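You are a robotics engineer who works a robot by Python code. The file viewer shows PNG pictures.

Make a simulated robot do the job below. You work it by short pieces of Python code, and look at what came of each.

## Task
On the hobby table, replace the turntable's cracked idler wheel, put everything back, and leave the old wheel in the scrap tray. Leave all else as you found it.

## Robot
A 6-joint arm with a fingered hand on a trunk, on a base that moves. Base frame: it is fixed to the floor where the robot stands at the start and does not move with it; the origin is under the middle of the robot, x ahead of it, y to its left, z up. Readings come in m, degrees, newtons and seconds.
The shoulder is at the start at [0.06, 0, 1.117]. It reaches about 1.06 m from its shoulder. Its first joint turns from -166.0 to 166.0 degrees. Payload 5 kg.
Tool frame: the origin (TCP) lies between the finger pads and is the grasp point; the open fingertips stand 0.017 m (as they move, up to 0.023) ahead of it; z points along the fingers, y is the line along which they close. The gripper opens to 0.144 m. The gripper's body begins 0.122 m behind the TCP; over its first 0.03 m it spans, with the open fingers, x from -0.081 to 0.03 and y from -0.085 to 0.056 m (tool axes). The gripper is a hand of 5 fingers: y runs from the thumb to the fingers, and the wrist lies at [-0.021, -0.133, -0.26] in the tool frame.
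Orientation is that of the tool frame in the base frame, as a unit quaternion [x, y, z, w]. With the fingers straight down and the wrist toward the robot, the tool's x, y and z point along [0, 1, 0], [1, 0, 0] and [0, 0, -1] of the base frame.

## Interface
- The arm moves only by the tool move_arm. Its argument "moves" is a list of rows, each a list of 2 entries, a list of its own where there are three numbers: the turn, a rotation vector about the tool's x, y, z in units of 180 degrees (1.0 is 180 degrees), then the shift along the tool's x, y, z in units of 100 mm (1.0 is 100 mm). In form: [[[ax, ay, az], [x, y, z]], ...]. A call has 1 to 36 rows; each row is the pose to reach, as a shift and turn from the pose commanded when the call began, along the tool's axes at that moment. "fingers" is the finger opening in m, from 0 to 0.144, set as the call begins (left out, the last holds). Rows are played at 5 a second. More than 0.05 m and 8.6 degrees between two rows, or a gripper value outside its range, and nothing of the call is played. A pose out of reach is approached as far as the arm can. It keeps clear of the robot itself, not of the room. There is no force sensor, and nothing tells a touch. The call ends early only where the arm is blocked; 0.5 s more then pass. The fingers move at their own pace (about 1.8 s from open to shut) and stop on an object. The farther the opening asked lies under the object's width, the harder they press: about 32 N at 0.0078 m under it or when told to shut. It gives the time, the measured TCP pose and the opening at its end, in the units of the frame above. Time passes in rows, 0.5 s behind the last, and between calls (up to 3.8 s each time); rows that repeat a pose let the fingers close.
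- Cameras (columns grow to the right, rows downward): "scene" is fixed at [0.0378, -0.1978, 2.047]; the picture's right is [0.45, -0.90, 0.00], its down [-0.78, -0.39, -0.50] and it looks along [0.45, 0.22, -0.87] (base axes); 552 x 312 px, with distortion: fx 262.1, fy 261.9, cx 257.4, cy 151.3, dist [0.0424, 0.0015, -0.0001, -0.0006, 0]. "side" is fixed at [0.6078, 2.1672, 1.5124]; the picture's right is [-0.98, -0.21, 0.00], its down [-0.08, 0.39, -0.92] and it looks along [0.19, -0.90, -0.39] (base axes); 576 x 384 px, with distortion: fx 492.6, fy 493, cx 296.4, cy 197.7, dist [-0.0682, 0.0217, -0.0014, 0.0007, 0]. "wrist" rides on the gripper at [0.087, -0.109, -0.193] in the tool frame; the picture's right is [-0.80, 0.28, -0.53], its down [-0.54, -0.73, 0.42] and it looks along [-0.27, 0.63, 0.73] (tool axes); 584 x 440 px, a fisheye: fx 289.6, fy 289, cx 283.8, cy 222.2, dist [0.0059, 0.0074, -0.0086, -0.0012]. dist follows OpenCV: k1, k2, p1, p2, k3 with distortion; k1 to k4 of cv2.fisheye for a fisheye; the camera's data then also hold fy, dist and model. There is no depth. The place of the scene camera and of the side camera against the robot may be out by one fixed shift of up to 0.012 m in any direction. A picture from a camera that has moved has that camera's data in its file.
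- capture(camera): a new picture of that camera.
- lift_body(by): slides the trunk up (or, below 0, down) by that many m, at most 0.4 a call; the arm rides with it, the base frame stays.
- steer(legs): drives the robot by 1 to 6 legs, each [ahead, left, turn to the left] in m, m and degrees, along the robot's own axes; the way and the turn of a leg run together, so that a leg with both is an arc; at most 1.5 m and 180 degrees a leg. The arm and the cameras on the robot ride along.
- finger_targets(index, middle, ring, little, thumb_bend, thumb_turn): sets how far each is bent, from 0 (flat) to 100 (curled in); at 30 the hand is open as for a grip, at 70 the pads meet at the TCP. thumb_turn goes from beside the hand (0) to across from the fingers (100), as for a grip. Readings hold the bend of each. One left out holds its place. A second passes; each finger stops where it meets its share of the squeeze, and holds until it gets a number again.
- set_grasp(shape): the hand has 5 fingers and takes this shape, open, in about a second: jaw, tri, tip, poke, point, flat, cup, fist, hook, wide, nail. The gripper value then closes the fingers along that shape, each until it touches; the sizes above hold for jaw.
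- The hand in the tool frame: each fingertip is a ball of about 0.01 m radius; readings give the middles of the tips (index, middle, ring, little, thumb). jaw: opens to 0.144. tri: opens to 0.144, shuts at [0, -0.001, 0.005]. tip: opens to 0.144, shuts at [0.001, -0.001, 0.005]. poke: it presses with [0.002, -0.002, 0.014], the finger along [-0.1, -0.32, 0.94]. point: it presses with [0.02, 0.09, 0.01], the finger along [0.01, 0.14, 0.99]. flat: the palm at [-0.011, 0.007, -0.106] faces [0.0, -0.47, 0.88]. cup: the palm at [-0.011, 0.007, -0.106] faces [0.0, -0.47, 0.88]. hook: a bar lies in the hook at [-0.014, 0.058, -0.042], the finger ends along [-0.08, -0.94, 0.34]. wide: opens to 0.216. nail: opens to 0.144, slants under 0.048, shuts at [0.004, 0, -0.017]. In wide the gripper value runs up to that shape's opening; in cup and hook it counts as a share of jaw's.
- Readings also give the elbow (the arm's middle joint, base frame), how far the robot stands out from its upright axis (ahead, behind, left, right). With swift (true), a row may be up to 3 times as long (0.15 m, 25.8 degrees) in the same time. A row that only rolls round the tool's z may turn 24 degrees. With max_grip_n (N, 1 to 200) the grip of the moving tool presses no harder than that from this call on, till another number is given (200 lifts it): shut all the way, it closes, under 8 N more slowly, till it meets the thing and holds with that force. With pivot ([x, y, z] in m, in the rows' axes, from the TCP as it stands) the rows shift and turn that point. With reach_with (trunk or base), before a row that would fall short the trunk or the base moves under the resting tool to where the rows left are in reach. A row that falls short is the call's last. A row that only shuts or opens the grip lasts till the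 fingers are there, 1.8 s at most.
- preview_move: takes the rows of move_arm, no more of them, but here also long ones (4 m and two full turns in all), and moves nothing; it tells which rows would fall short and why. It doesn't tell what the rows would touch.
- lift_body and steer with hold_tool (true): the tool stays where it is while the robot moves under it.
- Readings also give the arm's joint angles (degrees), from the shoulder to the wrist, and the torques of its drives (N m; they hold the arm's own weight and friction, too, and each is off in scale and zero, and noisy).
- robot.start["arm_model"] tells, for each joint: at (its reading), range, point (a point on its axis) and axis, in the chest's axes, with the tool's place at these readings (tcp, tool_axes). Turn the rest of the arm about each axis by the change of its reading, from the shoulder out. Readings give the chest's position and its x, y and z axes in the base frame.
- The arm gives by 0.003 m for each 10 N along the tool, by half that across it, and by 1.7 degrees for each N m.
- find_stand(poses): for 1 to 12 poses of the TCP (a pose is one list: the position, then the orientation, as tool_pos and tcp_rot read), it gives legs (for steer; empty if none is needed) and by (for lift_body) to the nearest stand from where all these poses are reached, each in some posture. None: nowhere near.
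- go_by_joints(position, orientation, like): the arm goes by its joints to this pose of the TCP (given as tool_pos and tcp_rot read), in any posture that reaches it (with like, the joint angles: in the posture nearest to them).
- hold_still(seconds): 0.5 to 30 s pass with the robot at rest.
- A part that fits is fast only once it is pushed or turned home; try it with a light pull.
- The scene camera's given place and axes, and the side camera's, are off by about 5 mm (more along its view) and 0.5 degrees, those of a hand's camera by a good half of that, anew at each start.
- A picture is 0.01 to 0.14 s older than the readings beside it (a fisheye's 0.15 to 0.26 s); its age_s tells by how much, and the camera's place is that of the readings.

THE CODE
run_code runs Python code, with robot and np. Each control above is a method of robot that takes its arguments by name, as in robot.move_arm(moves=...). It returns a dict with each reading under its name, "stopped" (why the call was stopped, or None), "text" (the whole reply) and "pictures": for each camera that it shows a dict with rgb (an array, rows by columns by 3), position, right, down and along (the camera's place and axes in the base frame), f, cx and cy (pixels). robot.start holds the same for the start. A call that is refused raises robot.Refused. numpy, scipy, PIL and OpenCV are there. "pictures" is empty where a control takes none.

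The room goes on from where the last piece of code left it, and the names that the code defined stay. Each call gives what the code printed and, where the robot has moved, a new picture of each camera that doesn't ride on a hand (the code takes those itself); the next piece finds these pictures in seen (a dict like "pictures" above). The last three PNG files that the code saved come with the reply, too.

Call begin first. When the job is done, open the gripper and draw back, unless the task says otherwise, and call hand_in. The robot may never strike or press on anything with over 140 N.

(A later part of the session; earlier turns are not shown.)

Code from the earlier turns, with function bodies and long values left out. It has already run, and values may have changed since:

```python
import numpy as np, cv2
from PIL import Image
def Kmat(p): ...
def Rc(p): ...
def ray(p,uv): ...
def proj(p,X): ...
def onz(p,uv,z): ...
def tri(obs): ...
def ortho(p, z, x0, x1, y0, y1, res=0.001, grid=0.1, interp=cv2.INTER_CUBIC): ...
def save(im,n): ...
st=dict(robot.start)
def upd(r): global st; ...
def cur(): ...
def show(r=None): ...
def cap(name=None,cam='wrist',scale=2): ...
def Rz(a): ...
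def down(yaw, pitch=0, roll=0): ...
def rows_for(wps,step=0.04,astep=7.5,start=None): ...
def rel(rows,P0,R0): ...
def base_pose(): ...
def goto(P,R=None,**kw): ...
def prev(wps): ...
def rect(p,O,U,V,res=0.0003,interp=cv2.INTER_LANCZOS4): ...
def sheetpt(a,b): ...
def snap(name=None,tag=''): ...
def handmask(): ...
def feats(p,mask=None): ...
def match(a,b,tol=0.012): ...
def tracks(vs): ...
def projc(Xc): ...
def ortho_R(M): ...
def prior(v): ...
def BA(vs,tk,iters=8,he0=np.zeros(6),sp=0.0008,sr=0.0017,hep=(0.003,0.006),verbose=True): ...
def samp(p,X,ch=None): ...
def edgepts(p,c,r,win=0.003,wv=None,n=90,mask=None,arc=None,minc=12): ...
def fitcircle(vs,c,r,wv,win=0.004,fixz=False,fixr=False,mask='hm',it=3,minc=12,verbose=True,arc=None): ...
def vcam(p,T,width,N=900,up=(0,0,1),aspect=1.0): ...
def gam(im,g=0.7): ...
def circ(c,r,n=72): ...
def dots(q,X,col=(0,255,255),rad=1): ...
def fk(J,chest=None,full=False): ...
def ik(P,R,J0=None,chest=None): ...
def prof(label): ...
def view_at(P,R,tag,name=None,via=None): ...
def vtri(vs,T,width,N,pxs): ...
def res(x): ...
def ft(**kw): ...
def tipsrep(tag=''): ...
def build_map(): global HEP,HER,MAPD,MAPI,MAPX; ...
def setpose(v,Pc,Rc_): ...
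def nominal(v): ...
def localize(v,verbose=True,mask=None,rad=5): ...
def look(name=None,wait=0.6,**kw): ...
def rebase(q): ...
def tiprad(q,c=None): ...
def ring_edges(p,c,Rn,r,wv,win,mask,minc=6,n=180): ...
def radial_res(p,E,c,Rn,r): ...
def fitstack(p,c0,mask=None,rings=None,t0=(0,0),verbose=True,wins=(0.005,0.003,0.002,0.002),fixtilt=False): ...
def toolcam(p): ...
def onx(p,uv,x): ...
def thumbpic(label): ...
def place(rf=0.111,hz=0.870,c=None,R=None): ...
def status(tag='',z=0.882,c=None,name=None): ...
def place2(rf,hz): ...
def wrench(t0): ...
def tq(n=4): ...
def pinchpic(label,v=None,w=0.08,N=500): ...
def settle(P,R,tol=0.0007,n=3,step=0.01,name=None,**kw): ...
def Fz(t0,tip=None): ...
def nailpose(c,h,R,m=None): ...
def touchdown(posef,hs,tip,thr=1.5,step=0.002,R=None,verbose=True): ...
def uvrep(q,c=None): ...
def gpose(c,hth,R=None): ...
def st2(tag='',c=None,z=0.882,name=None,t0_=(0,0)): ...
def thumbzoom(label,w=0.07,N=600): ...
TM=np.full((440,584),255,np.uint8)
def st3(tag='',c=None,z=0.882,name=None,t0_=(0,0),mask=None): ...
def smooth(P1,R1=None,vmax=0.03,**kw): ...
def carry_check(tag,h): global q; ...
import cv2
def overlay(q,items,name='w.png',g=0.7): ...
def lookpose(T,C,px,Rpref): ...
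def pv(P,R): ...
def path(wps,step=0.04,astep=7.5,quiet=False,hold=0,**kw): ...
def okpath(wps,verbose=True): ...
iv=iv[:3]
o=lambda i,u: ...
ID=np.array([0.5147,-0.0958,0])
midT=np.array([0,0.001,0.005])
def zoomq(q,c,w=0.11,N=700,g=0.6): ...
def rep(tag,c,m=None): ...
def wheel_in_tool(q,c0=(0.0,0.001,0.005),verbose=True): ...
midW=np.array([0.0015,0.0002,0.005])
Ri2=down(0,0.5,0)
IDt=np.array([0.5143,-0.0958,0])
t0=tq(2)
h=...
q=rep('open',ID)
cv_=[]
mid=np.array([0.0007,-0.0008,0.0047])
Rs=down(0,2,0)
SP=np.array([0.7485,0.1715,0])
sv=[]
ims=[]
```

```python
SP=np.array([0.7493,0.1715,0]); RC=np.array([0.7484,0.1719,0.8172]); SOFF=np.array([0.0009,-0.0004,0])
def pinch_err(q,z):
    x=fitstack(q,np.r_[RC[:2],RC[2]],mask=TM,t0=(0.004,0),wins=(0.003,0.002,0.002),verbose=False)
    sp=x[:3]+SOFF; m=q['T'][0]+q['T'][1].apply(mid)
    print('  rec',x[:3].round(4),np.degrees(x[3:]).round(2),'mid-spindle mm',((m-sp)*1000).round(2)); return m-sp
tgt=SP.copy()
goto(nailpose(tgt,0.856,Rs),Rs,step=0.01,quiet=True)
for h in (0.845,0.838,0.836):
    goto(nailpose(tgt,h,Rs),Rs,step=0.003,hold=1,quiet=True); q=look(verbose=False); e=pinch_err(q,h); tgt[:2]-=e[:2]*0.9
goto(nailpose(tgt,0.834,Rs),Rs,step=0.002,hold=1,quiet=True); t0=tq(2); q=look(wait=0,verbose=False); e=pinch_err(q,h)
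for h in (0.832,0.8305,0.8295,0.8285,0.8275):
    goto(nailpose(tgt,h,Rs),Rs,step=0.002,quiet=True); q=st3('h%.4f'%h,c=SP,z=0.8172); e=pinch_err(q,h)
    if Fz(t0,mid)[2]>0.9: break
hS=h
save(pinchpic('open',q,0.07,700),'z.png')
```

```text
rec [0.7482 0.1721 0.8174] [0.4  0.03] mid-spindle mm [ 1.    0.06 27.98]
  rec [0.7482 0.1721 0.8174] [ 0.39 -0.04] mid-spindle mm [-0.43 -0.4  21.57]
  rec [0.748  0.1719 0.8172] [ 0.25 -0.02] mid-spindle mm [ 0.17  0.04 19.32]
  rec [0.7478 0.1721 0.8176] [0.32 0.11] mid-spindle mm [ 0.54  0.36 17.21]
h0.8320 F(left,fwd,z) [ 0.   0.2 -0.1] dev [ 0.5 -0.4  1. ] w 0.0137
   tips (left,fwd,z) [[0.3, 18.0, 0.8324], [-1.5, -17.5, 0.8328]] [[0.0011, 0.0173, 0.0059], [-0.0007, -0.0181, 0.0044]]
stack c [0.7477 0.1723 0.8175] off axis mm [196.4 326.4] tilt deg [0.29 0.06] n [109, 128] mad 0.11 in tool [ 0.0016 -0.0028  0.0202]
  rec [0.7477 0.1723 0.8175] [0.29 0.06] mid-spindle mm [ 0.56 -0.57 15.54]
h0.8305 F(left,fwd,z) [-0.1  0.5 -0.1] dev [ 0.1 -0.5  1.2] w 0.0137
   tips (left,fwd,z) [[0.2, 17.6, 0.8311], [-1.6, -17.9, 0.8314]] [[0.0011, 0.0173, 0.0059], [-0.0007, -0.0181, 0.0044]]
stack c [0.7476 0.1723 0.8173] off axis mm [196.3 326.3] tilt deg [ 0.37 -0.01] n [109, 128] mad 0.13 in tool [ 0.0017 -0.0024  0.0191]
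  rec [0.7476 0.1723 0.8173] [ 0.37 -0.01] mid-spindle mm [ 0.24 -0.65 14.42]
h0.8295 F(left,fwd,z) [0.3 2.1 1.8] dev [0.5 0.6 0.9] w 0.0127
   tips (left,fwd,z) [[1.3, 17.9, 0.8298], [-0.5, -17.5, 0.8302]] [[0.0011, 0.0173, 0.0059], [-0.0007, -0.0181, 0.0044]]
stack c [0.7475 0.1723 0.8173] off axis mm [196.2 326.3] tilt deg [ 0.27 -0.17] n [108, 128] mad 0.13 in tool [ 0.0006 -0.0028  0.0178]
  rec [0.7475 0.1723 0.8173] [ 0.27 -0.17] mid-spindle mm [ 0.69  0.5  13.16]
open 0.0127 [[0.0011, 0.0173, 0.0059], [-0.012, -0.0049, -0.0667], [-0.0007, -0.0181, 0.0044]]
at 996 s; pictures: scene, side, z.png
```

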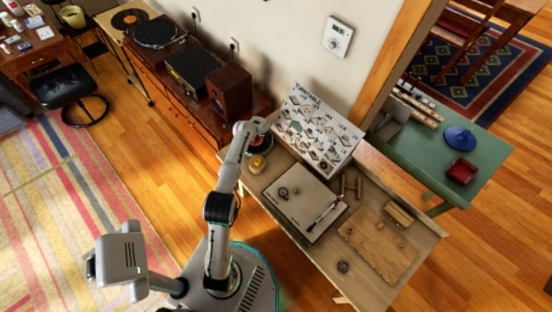

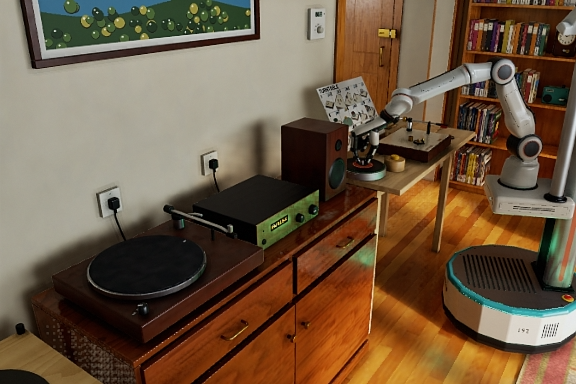

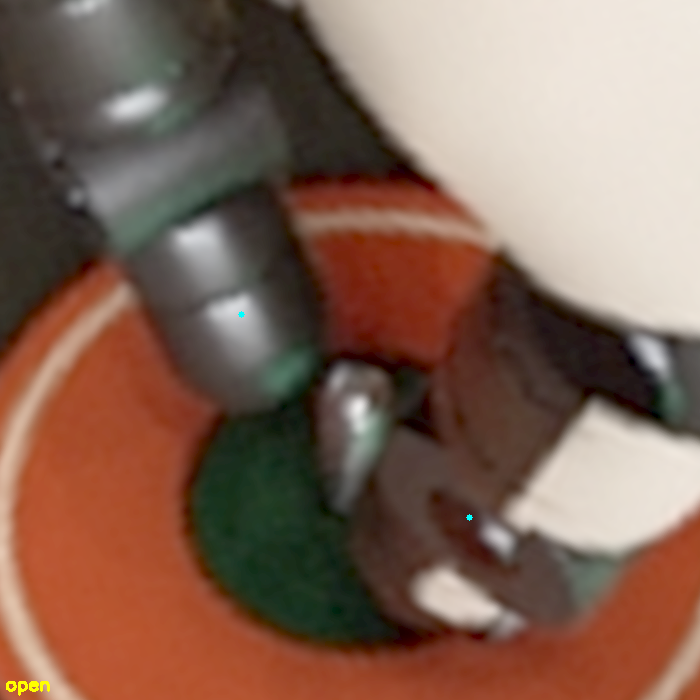

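```python
ims=[]
goto(nailpose(tgt,0.830,Rs),Rs,hold=6,quiet=True,fingers=0.0,max_grip_n=6); q=st3('6N',c=SP,z=0.8172); ims.append(pinchpic('6N',q,0.07,480))
goto(nailpose(tgt,0.830,Rs),Rs,hold=1,quiet=True,max_grip_n=3)
for h in (0.828,0.8265):
    goto(nailpose(tgt,h,Rs),Rs,step=0.001,quiet=True); q=st3('3N h%.4f'%h,c=SP,z=0.8172)
ims.append(pinchpic('3N down',q,0.07,480))
goto(nailpose(tgt,h,Rs),Rs,hold=3,quiet=True,max_grip_n=10); q=st3('10N',c=SP,z=0.8172); ims.append(pinchpic('10N',q,0.07,480))
save(np.hstack(ims),'z.png')
```

```text
6N F(left,fwd,z) [ 0.2  0.8 -0.3] dev [-0.1  1.  -0. ] w 0.0015
   tips (left,fwd,z) [[3.6, 10.4, 0.8286], [0.9, -14.2, 0.8301]] [[0.003, 0.0103, 0.0064], [0.0003, -0.0142, 0.0041]]
stack c [0.7468 0.1725 0.8175] off axis mm [195.5 326.5] tilt deg [ 0.41 -0.33] n [106, 128] mad 0.11 in tool [ 0.0004 -0.0029  0.0171]
6N 0.0015 [[0.003, 0.0103, 0.0064], [-0.012, -0.0044, -0.0827], [0.0003, -0.0142, 0.0041]]
3N h0.8280 F(left,fwd,z) [0.4 2.4 1.7] dev [0.4 0.2 1.2] w 0.0026
   tips (left,fwd,z) [[1.5, 10.6, 0.8286], [1.1, -12.9, 0.8286]] [[0.0018, 0.0101, 0.0056], [0.0014, -0.0134, 0.0049]]
stack c [0.7475 0.1719 0.8174] off axis mm [196.1 325.9] tilt deg [ 0.4  -0.25] n [106, 128] mad 0.13 in tool [ 0.0006 -0.0027  0.0164]
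3N h0.8265 F(left,fwd,z) [0.8 3.1 2.9] dev [0.2 0.2 2.2] w 0.0026
   tips (left,fwd,z) [[1.6, 10.5, 0.8282], [1.2, -13.0, 0.8281]] [[0.0018, 0.0101, 0.0056], [0.0014, -0.0134, 0.0049]]
stack c [0.7473 0.1718 0.8176] off axis mm [196.  325.8] tilt deg [0.29 0.09] n [106, 128] mad 0.12 in tool [ 0.0005 -0.0027  0.0158]
3N down 0.0026 [[0.0018, 0.0101, 0.0056], [-0.0117, -0.0047, -0.0765], [0.0014, -0.0134, 0.0049]]
10N F(left,fwd,z) [0.8 3.1 2.7] dev [0.2 0.3 1.8] w 0.0033
   tips (left,fwd,z) [[1.9, 9.3, 0.8282], [0.9, -12.8, 0.8289]] [[0.002, 0.0089, 0.0052], [0.001, -0.0131, 0.0037]]
stack c [0.7474 0.1719 0.8176] off axis mm [196.1 325.9] tilt deg [ 0.11 -0.09] n [105, 128] mad 0.12 in tool [ 0.0004 -0.0026  0.0153]
10N 0.0033 [[0.002, 0.0089, 0.0052], [-0.0123, -0.0034, -0.0821], [0.001, -0.0131, 0.0037]]
at 1005 s; pictures: scene, side, z.png
```

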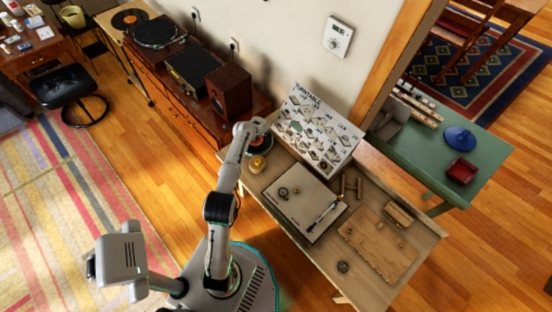

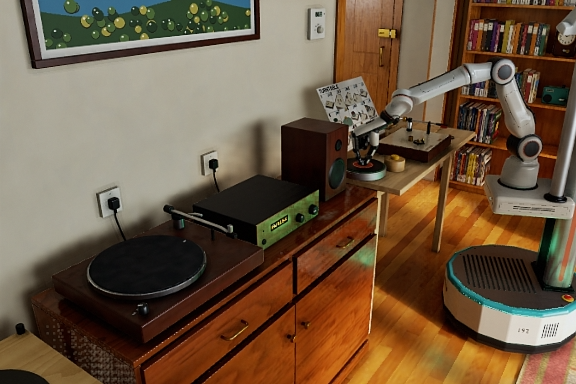

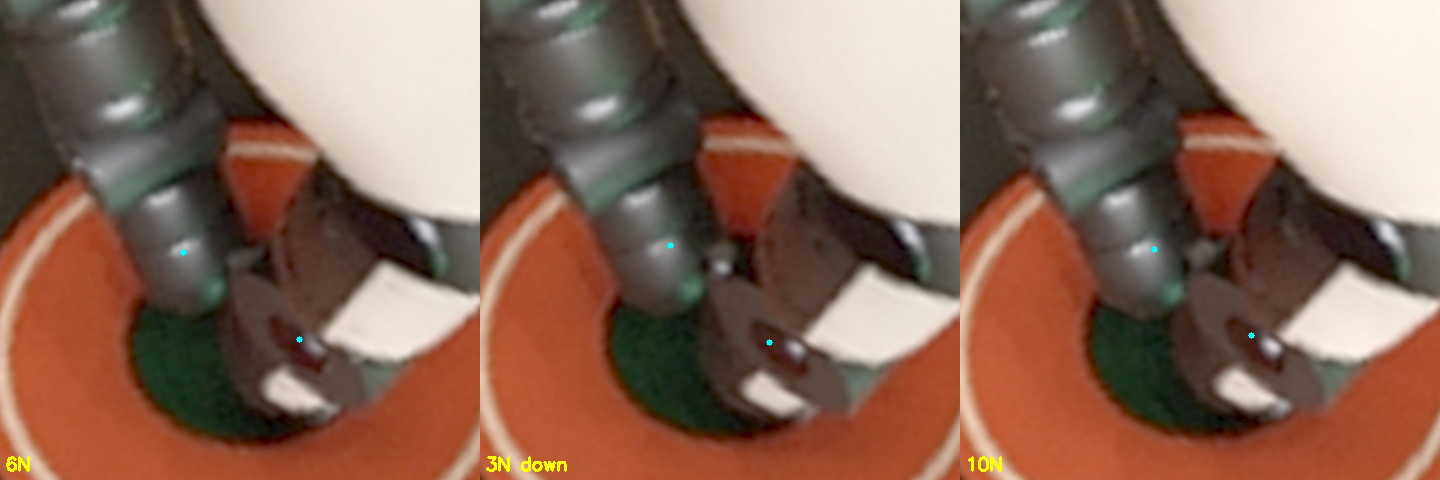

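```python
ims=[]
goto(nailpose(tgt,0.8295,Rs),Rs,step=0.001,hold=1,quiet=True,max_grip_n=3,fingers=0.009)
for k in range(3):
    q=look(verbose=False); x=fitstack(q,RC,mask=TM,t0=(0.004,0),wins=(0.003,0.002,0.002),verbose=False)
    s_=q['T'][1].inv().apply(x[:3]+SOFF-q['T'][0]); print('spindle in tool',(s_*1000).round(2),q['tips'][[0,4]].tolist())
    e=s_[0]-0.0010
    if abs(e)<0.00025: break
    tgt[1]+=e*0.9; goto(nailpose(tgt,0.8295,Rs),Rs,step=0.001,hold=1,quiet=True)
goto(nailpose(tgt,0.8295,Rs),Rs,hold=5,quiet=True,fingers=0.0,max_grip_n=5); q=st3('5N',c=SP,z=0.8172); ims.append(pinchpic('5N',q,0.07,480))
goto(nailpose(tgt,0.8295,Rs),Rs,hold=1,quiet=True,max_grip_n=3)
goto(nailpose(tgt,0.8268,Rs),Rs,step=0.001,quiet=True); q=st3('3N',c=SP,z=0.8172); ims.append(pinchpic('3N down',q,0.07,480))
goto(nailpose(tgt,0.8268,Rs),Rs,hold=3,quiet=True,max_grip_n=10); q=st3('10N',c=SP,z=0.8172); ims.append(pinchpic('10N',q,0.07,480))
save(np.hstack(ims),'z.png')
```

```text
spindle in tool [ 0.3  -1.   17.59] [[0.002, 0.0133, 0.0053], [0.0008, -0.0142, 0.004]]
spindle in tool [ 0.9  -0.95 17.58] [[0.0019, 0.012, 0.0066], [0.001, -0.0138, 0.0023]]
5N F(left,fwd,z) [ 0.3  0.3 -0.3] dev [-0.4 -0.2  0.6] w 0.0076
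   tips (left,fwd,z) [[0.7, 10.5, 0.8301], [0.2, -13.5, 0.8305]] [[0.0019, 0.0108, 0.005], [0.0014, -0.0132, 0.0039]]
stack c [0.7473 0.1712 0.8174] off axis mm [196.  325.2] tilt deg [0.49 0.07] n [107, 127] mad 0.13 in tool [ 0.0009 -0.0022  0.0173]
5N 0.0076 [[0.0019, 0.0108, 0.005], [-0.0118, -0.0043, -0.0806], [0.0014, -0.0132, 0.0039]]
3N F(left,fwd,z) [0.8 1.3 1.9] dev [-0.1 -0.2  1.4] w 0.0062
   tips (left,fwd,z) [[0.6, 10.9, 0.8283], [-1.5, -14.1, 0.829]] [[0.0019, 0.0109, 0.005], [-0.0002, -0.0141, 0.0034]]
stack c [0.7473 0.1713 0.8175] off axis mm [196.  325.3] tilt deg [0.33 0.65] n [107, 128] mad 0.13 in tool [ 0.001  -0.0024  0.0154]
3N down 0.0062 [[0.0019, 0.0109, 0.005], [-0.0115, -0.0049, -0.0757], [-0.0002, -0.0141, 0.0034]]
10N F(left,fwd,z) [1.2 0.1 2.4] dev [-0.2  0.5  1.3] w 0.0055
   tips (left,fwd,z) [[1.7, 10.1, 0.8276], [-0.2, -12.0, 0.8299]] [[0.0022, 0.0101, 0.0056], [0.0003, -0.0119, 0.0026]]
stack c [0.7474 0.1718 0.8174] off axis mm [196.1 325.8] tilt deg [0.58 0.43] n [107, 128] mad 0.13 in tool [ 0.0008 -0.0022  0.0154]
10N 0.0055 [[0.0022, 0.0101, 0.0056], [-0.0117, -0.0028, -0.0825], [0.0003, -0.0119, 0.0026]]
at 1016 s; pictures: scene, side, z.png
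```

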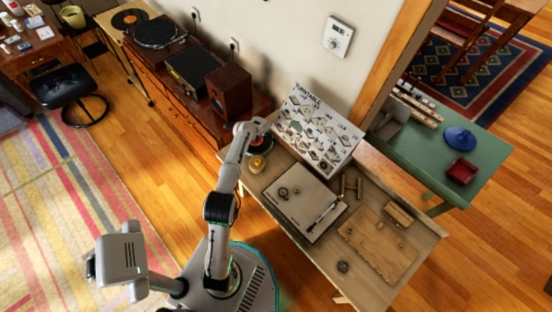

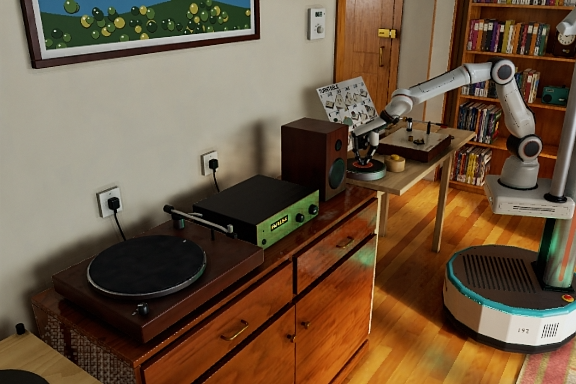

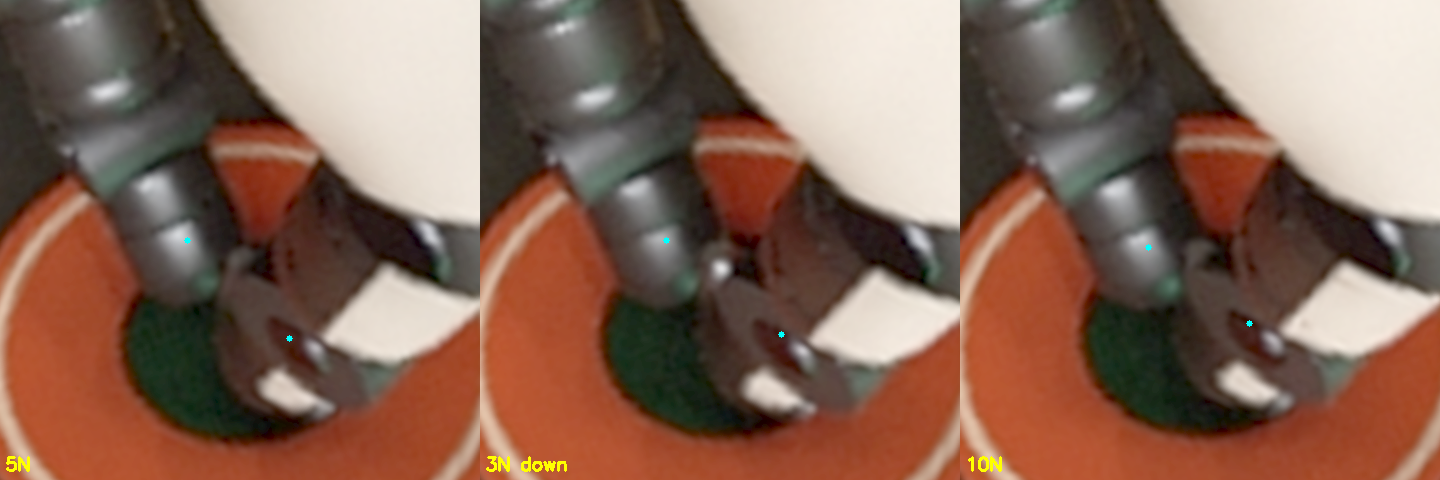

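```python
ims=[]
goto(nailpose(tgt,0.8275,Rs),Rs,hold=3,quiet=True,max_grip_n=15); q=st3('15N',c=SP,z=0.8172); ims.append(pinchpic('15N',q,0.07,480))
goto(nailpose(tgt,0.828,Rs),Rs,hold=3,quiet=True,max_grip_n=21); q=st3('21N',c=SP,z=0.8172); ims.append(pinchpic('21N',q,0.07,480))
if q['tips'][0,1]-q['tips'][4,1]>0.018:
    for h in (0.833,0.838):
        goto(nailpose(tgt,h,Rs),Rs,step=0.001,quiet=True); q=carry_check('h%.3f'%h,h)
    ims.append(pinchpic('lift',q,0.07,480))
save(np.hstack(ims),'z.png')
```

```text
15N F(left,fwd,z) [1.1 0.7 0.9] dev [-0.1 -0.3  0.8] w 0.0031
   tips (left,fwd,z) [[1.4, 9.8, 0.8272], [-1.1, -11.9, 0.83]] [[0.0028, 0.0097, 0.0062], [0.0003, -0.0119, 0.0026]]
stack c [0.7478 0.1708 0.8173] off axis mm [196.5 324.8] tilt deg [0.67 0.47] n [107, 128] mad 0.12 in tool [ 0.0007 -0.002   0.0157]
15N 0.0031 [[0.0028, 0.0097, 0.0062], [-0.0113, -0.0026, -0.0822], [0.0003, -0.0119, 0.0026]]
21N F(left,fwd,z) [ 4.8 -2.3  1.3] dev [-1.6  1.8  1.2] w 0.0013
   tips (left,fwd,z) [[5.2, -0.9, 0.8314], [-1.1, -11.9, 0.83]] [[0.0045, 0.0007, 0.0026], [-0.0018, -0.0104, 0.0036]]
stack c [0.7471 0.1666 0.8188] off axis mm [195.8 320.6] tilt deg [1.8  0.73] n [99, 128] mad 0.11 in tool [-0.0057 -0.001   0.0151]
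21N 0.0013 [[0.0045, 0.0007, 0.0026], [-0.0134, -0.0029, -0.083], [-0.0018, -0.0104, 0.0036]]
at 1020 s; pictures: scene, side, z.png
```

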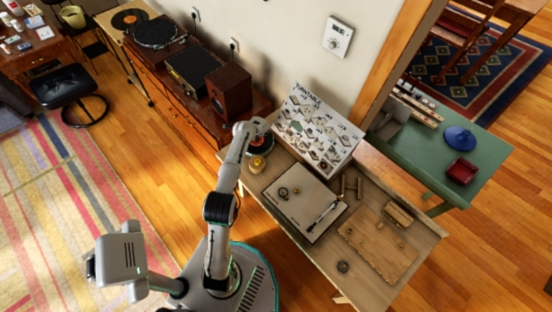

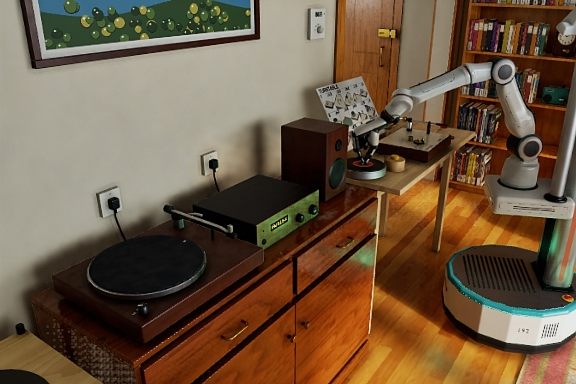

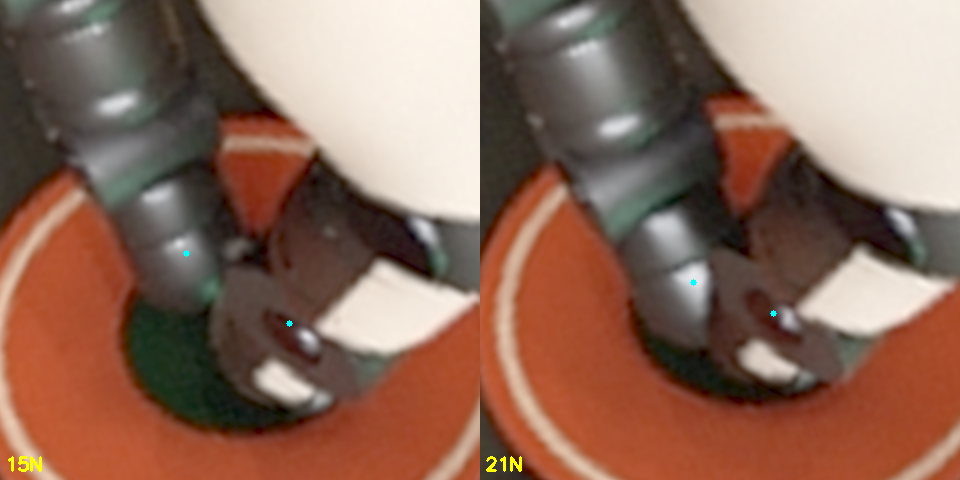

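```python
P,R=base_pose()
goto(P+[0,0,0.001],R,hold=2,quiet=True,max_grip_n=2)
goto(P+[0,0.002,0.004],R,step=0.001,quiet=True)
goto(P+[0,0.003,0.03],R,step=0.003,quiet=True)
goto(np.array([0.735,0.09,0.89]),R,step=0.02,quiet=True,fingers=0.014,max_grip_n=6)
q=look(); x=fitstack(q,np.array([0.747,0.1666,0.8172]),mask=TM,t0=(0,0),wins=(0.005,0.003,0.002,0.002))
q['mask']=TM; cm,rm=fitcircle([q],x[:3]-[0,0,0.0018],0.0955,(1,0,1),win=0.004,fixz=True)
overlay(q,[])
```

```text
loc n 113 inl 73 med 0.51 shift mm [-0.7 -0.3 -0.2] tcp [0.7345 0.0898 0.8894] vs cmd mm [-0.5 -0.2 -0.6] deg [0.06 0.15 0.02]
stack c [0.746  0.1695 0.8166] off axis mm [194.7 323.5] tilt deg [ 0.17 -0.1 ] n [180, 174] mad 0.12 in tool [0.0796 0.0091 0.0732]
c [0.7473 0.1687 0.8148] r 0.0956 n [78] mad mm 0.19
at 1026 s; pictures: scene, side, w.png
```

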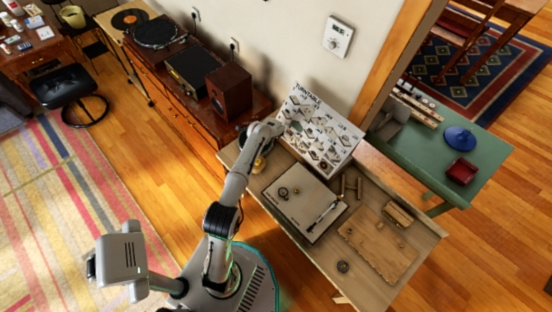

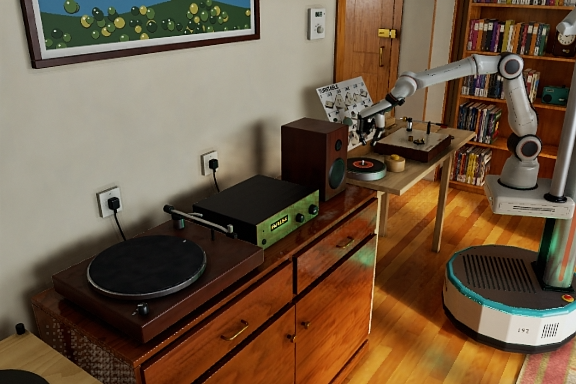

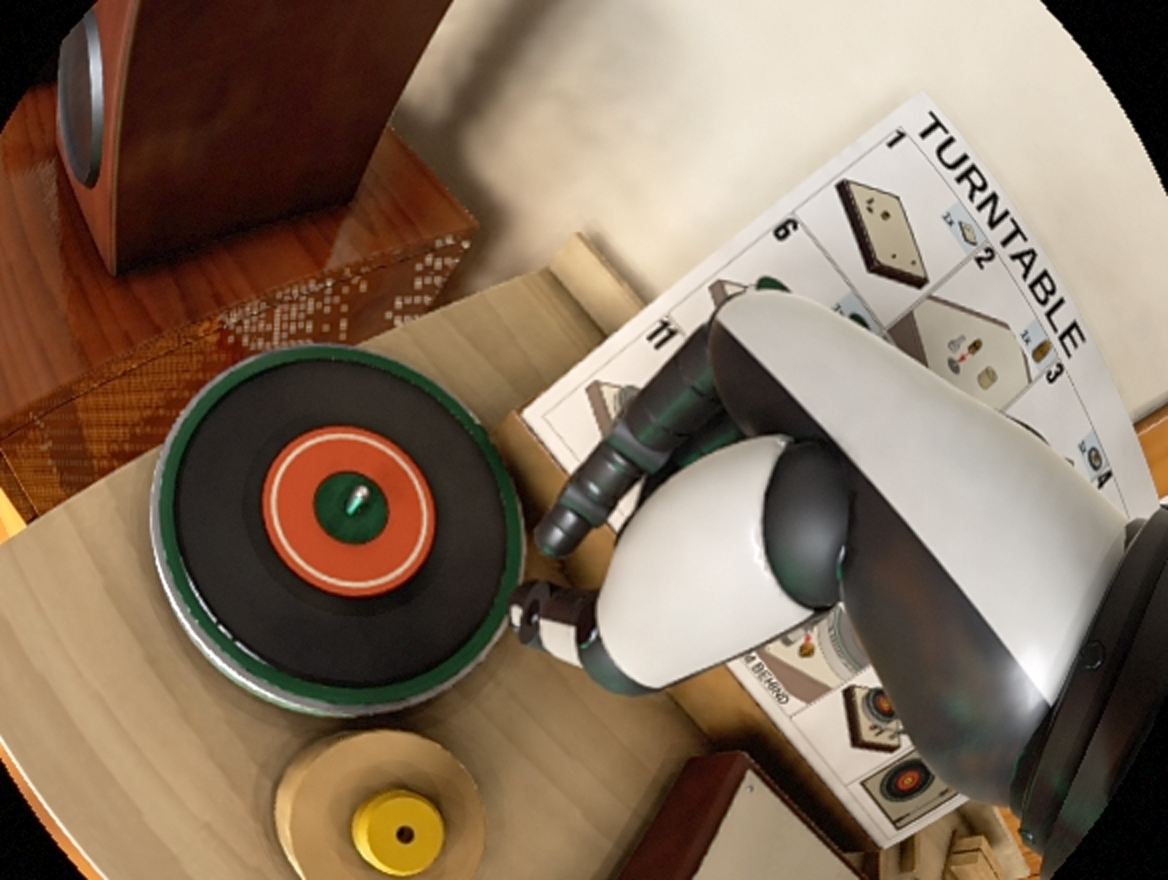

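```python
goto(np.array([0.72,0.08,0.91]),Rs,step=0.02,quiet=True)
ims=[]
def pinchpic2(label,v=None,w=0.08,N=480,c=(0,0,-0.017)):
    v=cap() if v is None else v; vv=vcam(toolcam(v),list(c),w,N,up=(0,0,-1)); vv['rgb']=gam(vv['rgb'],0.5)
    T=np.array(st['fingertips']); dots(vv,T[[0,4]],rad=3); cv2.putText(vv['rgb'],label,(5,N-10),0,0.6,(255,255,0),2); print(label,st['width'],T[[0,4]].tolist()); return vv['rgb']
upd(robot.set_grasp(shape='nail'))
for w in (0.03,0.018,0.008,0.0):
    goto(base_pose()[0],Rs,hold=5,quiet=True,fingers=w,max_grip_n=10); ims.append(pinchpic2('nail %.3f'%w,N=600))
save(np.vstack([np.hstack(ims[:2]),np.hstack(ims[2:])]),'z.png')
d=cap(None,'side')
Image.fromarray(d['rgb'][90:180,335:435]).resize((100*10,90*10),Image.LANCZOS).save('sd.png')
```

```text
nail 0.030 0.0302 [[0.0034, 0.0262, -0.0167], [0.0032, -0.0271, -0.0179]]
nail 0.018 0.0189 [[0.0037, 0.0192, -0.016], [0.0032, -0.0213, -0.0184]]
nail 0.008 0.0077 [[0.0051, 0.0148, -0.0151], [0.0031, -0.0164, -0.0179]]
nail 0.000 0.0001 [[0.0052, 0.0062, -0.0156], [0.0029, -0.0101, -0.0177]]
at 1037 s; pictures: scene, side, z.png, sd.png
```

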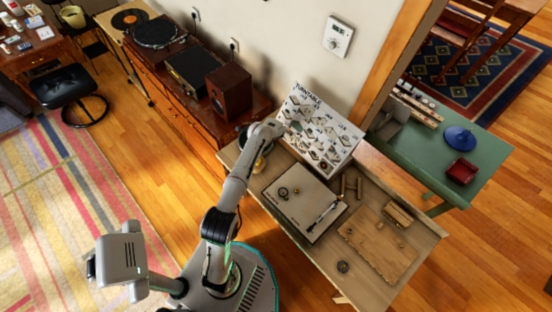

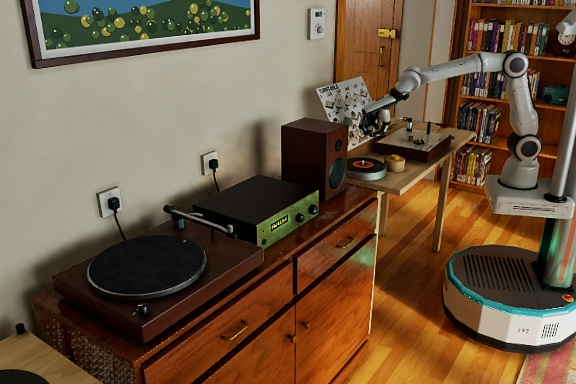

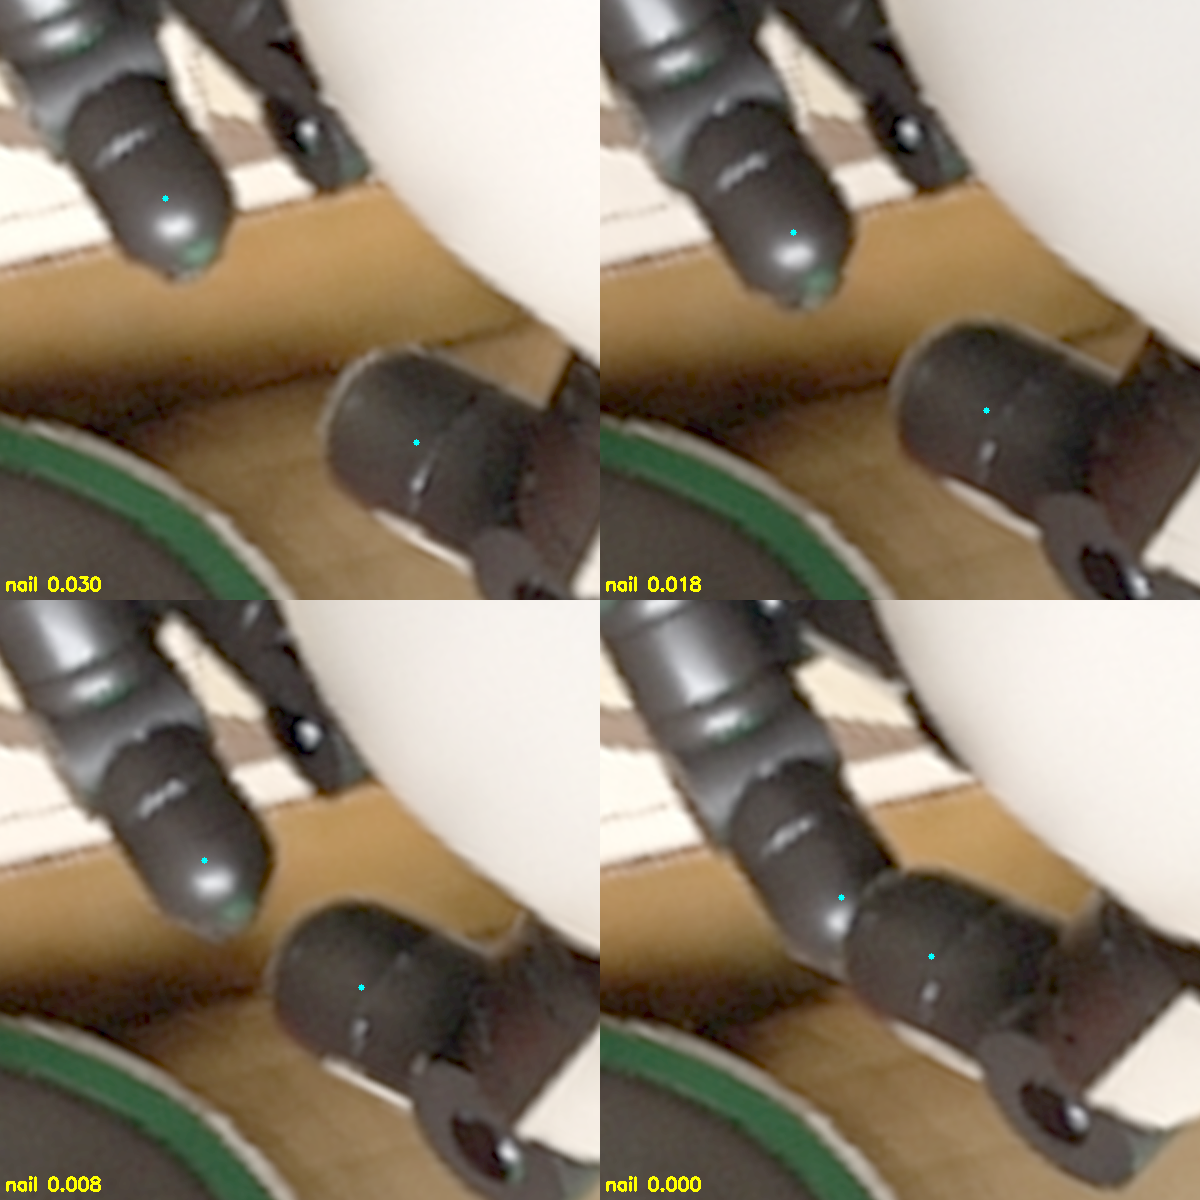

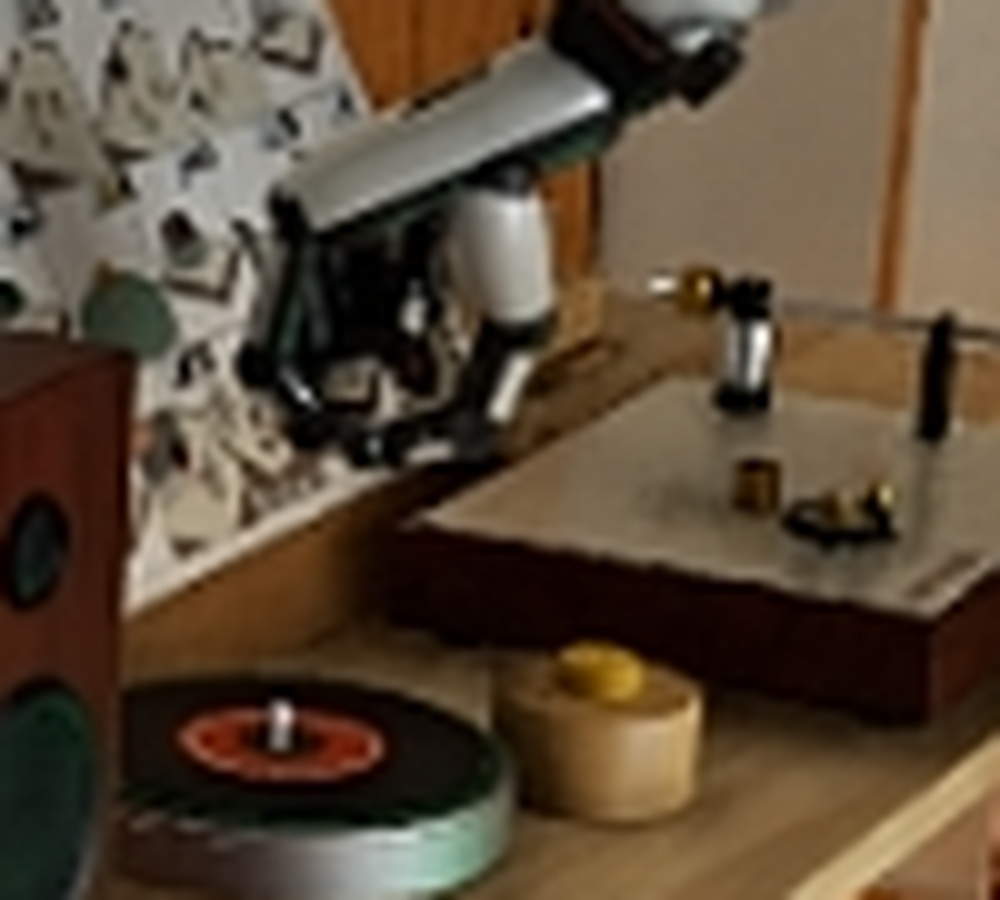

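```python
upd(robot.set_grasp(shape='tip'))
goto(np.array([0.735,0.12,0.88]),Rs,step=0.02,hold=4,quiet=True,fingers=0.014,max_grip_n=5)
v=look(); x=fitstack(v,np.array([0.746,0.1695,0.817]),mask=TM,t0=(0,0),wins=(0.003,0.002,0.002)); RC=np.r_[x[:2],0.8172]
va_=zoomq(v,RC+SOFF+[0,0,0.008],0.05,500,0.6)
goto(np.array([0.77,0.14,0.875]),down(40,2,0),step=0.02,hold=1,quiet=True)
v2=look(); x2=fitstack(v2,RC,mask=TM,t0=(0,0),wins=(0.003,0.002,0.002)); vb_=zoomq(v2,RC+SOFF+[0,0,0.008],0.05,500,0.6)
for vv,xx in ((va_,x),(vb_,x2)):
    dots(vv,circ(np.r_[xx[:2]+SOFF[:2],0.8154],0.0038,12),(255,0,0)); dots(vv,circ(np.r_[xx[:2]+SOFF[:2],0.8335],0.0038,12),(0,255,255))
save(np.hstack([va_['rgb'],vb_['rgb']]),'z.png')
```

```text
loc n 74 inl 46 med 0.61 shift mm [-0.8 -0.4 -0.2] tcp [0.7339 0.1198 0.8795] vs cmd mm [-1.1 -0.2 -0.5] deg [ 0.09  0.11 -0.08]
stack c [0.7466 0.1697 0.8169] off axis mm [195.3 323.7] tilt deg [ 0.02 -0.04] n [180, 147] mad 0.12 in tool [0.0498 0.0106 0.063 ]
loc n 102 inl 70 med 0.44 shift mm [-0.4 -0.4 -0.7] tcp [0.7686 0.1404 0.8738] vs cmd mm [-1.4  0.4 -1.2] deg [0.21 0.27 0.  ]
stack c [0.7457 0.1701 0.817 ] off axis mm [194.4 324.2] tilt deg [-0.05  0.03] n [159, 144] mad 0.11 in tool [ 0.0372 -0.0004  0.0571]
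at 1044 s; pictures: scene, side, z.png
```

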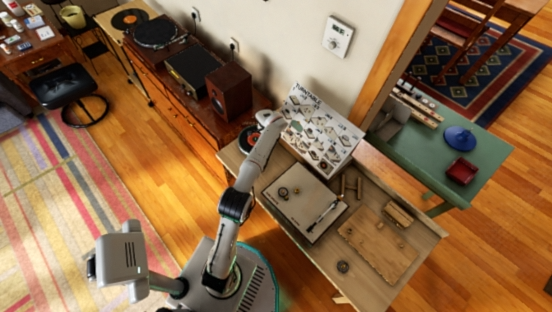

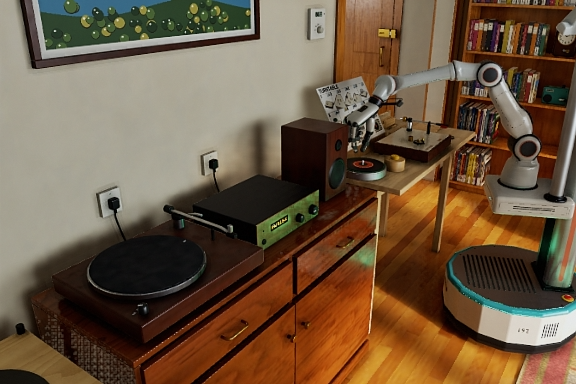

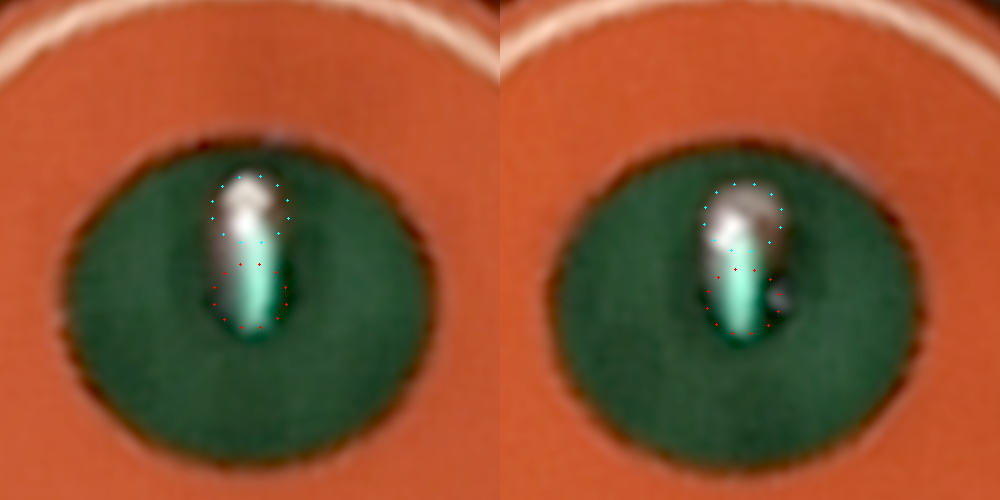

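```python
def pin_in_tool(q,t0_=(0.004,0)):
    x=fitstack(q,RC,mask=TM,t0=t0_,wins=(0.003,0.002,0.002),verbose=False); q['stack']=x
    s_=q['T'][1].inv().apply(x[:3]+SOFF-q['T'][0]); print('  pin in tool',(s_*1000).round(2),'tilt',np.degrees(x[3:]).round(2),'tips',(q['tips'][[0,4]]*1000).round(1).tolist(),'rec',x[:3].round(4)); return s_
def approach(want):
    global tgt,q
    tgt=np.r_[(RC+SOFF)[:2],0]-np.array([want[1]+0.0013,want[0]-0.0007,0])
    goto(nailpose(tgt,0.86,Rs),Rs,step=0.015,quiet=True)
    goto(nailpose(tgt,0.84,Rs),Rs,step=0.005,quiet=True)
    for h in (0.834,0.832,0.831,0.8305,0.8305):
        goto(nailpose(tgt,h,Rs),Rs,step=0.003,hold=1,quiet=True); q=look(verbose=False,wait=0); s_=pin_in_tool(q)
        e=s_[:2]-want
        if h<0.8311 and abs(e[0])<0.0003 and abs(e[1])<0.0006: break
        tgt[1]+=0.8*e[0]; tgt[0]+=0.8*e[1]
    return h
h=approach(np.array([0.002,-0.0012]))
ims=[pinchpic('open',q,0.07,480)]
goto(nailpose(tgt,0.8298,Rs),Rs,hold=6,quiet=True,fingers=0.0,max_grip_n=4); q=look(verbose=False,wait=0); pin_in_tool(q); ims.append(pinchpic('4N',q,0.07,480))
goto(nailpose(tgt,0.8272,Rs),Rs,step=0.001,quiet=True); q=look(verbose=False,wait=0); pin_in_tool(q)
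goto(nailpose(tgt,0.8272,Rs),Rs,hold=3,quiet=True,max_grip_n=8); q=look(verbose=False,wait=0); pin_in_tool(q); ims.append(pinchpic('8N',q,0.07,480))
save(np.hstack(ims),'z.png')
```

```text
pin in tool [ 2.18 -1.4  22.57] tilt [ 0.21 -0.07] tips [[1.4, 16.8, 5.5], [0.2, -18.1, 5.2]] rec [0.7466 0.1702 0.8169]
  pin in tool [ 2.1  -1.66 20.62] tilt [0.3  0.08] tips [[1.4, 16.8, 5.5], [0.2, -18.1, 5.2]] rec [0.7462 0.1699 0.8173]
  pin in tool [ 2.18 -1.41 19.5 ] tilt [ 0.22 -0.09] tips [[1.4, 16.8, 5.5], [0.2, -18.1, 5.2]] rec [0.7465 0.1696 0.8168]
open 0.0109 [[0.0014, 0.0168, 0.0055], [-0.0122, -0.0064, -0.0673], [0.0002, -0.0181, 0.0052]]
  pin in tool [ 2.56 -1.73 17.22] tilt [-0.32  0.15] tips [[2.4, 10.3, 5.9], [-0.5, -12.9, 3.6]] rec [0.7463 0.1702 0.8171]
4N 0.0026 [[0.0024, 0.0103, 0.0059], [-0.012, -0.0046, -0.078], [-0.0005, -0.0129, 0.0036]]
  pin in tool [ 2.59 -1.69 16.95] tilt [-0.33  0.06] tips [[2.4, 10.3, 5.9], [-0.5, -12.9, 3.6]] rec [0.7461 0.1702 0.8172]
  pin in tool [ 2.22 -1.52 16.69] tilt [-0.22  0.06] tips [[2.4, 10.3, 5.9], [-0.5, -12.9, 3.6]] rec [0.7461 0.1703 0.8175]
8N 0.002 [[0.0024, 0.0103, 0.0059], [-0.0116, -0.0034, -0.083], [-0.0005, -0.0129, 0.0036]]
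at 1051 s; pictures: scene, side, z.png
```

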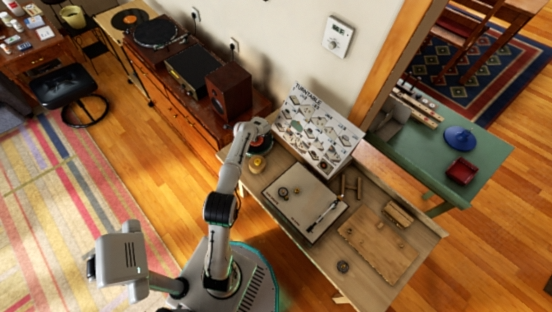

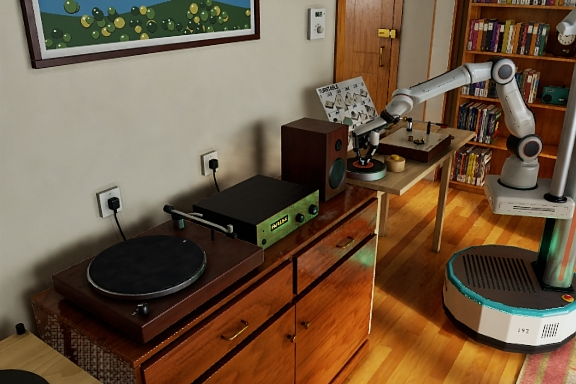

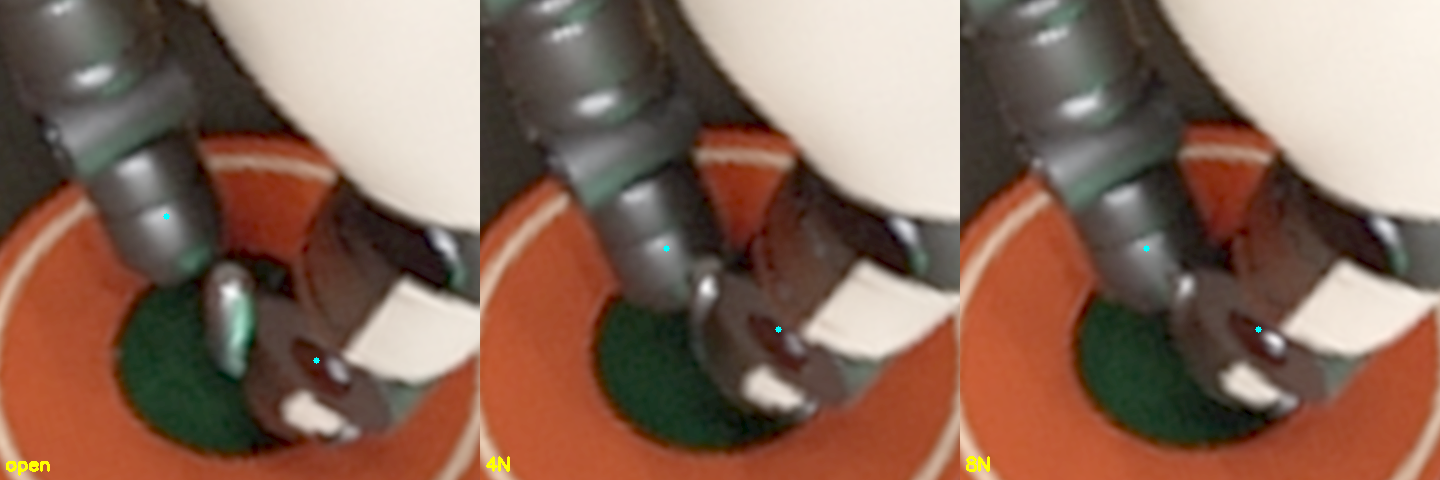

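```python
ims=[]
goto(nailpose(tgt,0.8272,Rs),Rs,hold=3,quiet=True,max_grip_n=12); q=look(verbose=False,wait=0); pin_in_tool(q); ims.append(pinchpic('12N',q,0.07,480)); t0=tq(2)
for h in (0.830,0.832,0.834):
    goto(nailpose(tgt,h,Rs),Rs,step=0.001,quiet=True); tq(2); print(h,Fz(t0,mid)); q=look(verbose=False,wait=0); s_=pin_in_tool(q)
    if s_[2]>0.0195 or abs(s_[0]-0.002)>0.002: break
ims.append(pinchpic('lift',q,0.07,480))
save(np.hstack(ims),'z.png')
```

```text
pin in tool [ 2.45 -1.37 16.72] tilt [-0.24  0.23] tips [[2.4, 10.3, 5.9], [-0.9, -12.4, 4.2]] rec [0.7461 0.1704 0.8173]
12N 0.0012 [[0.0024, 0.0103, 0.0059], [-0.0116, -0.0034, -0.083], [-0.0009, -0.0124, 0.0042]]
0.83 [-2.3 -0.4 -3.2]
  pin in tool [ 3.15 -1.03 17.1 ] tilt [-0.4  -0.08] tips [[2.4, 10.3, 5.9], [-0.9, -12.4, 4.2]] rec [0.7461 0.1707 0.8173]
0.832 [-2.9  0.3 -5.6]
  pin in tool [ 3.16 -0.97 17.55] tilt [-0.12 -0.15] tips [[2.4, 10.3, 5.9], [-0.9, -12.4, 4.2]] rec [0.7456 0.171  0.8175]
0.834 [-5.9  1.3 -8. ]
  pin in tool [ 4.01 -1.27 18.56] tilt [-0.04  0.68] tips [[2.4, 10.3, 5.9], [0.6, -12.2, 3.6]] rec [0.7462 0.1717 0.8172]
lift 0.0001 [[0.0024, 0.0103, 0.0059], [-0.0116, -0.0034, -0.083], [0.0006, -0.0122, 0.0036]]
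at 1058 s; pictures: scene, side, z.png
```

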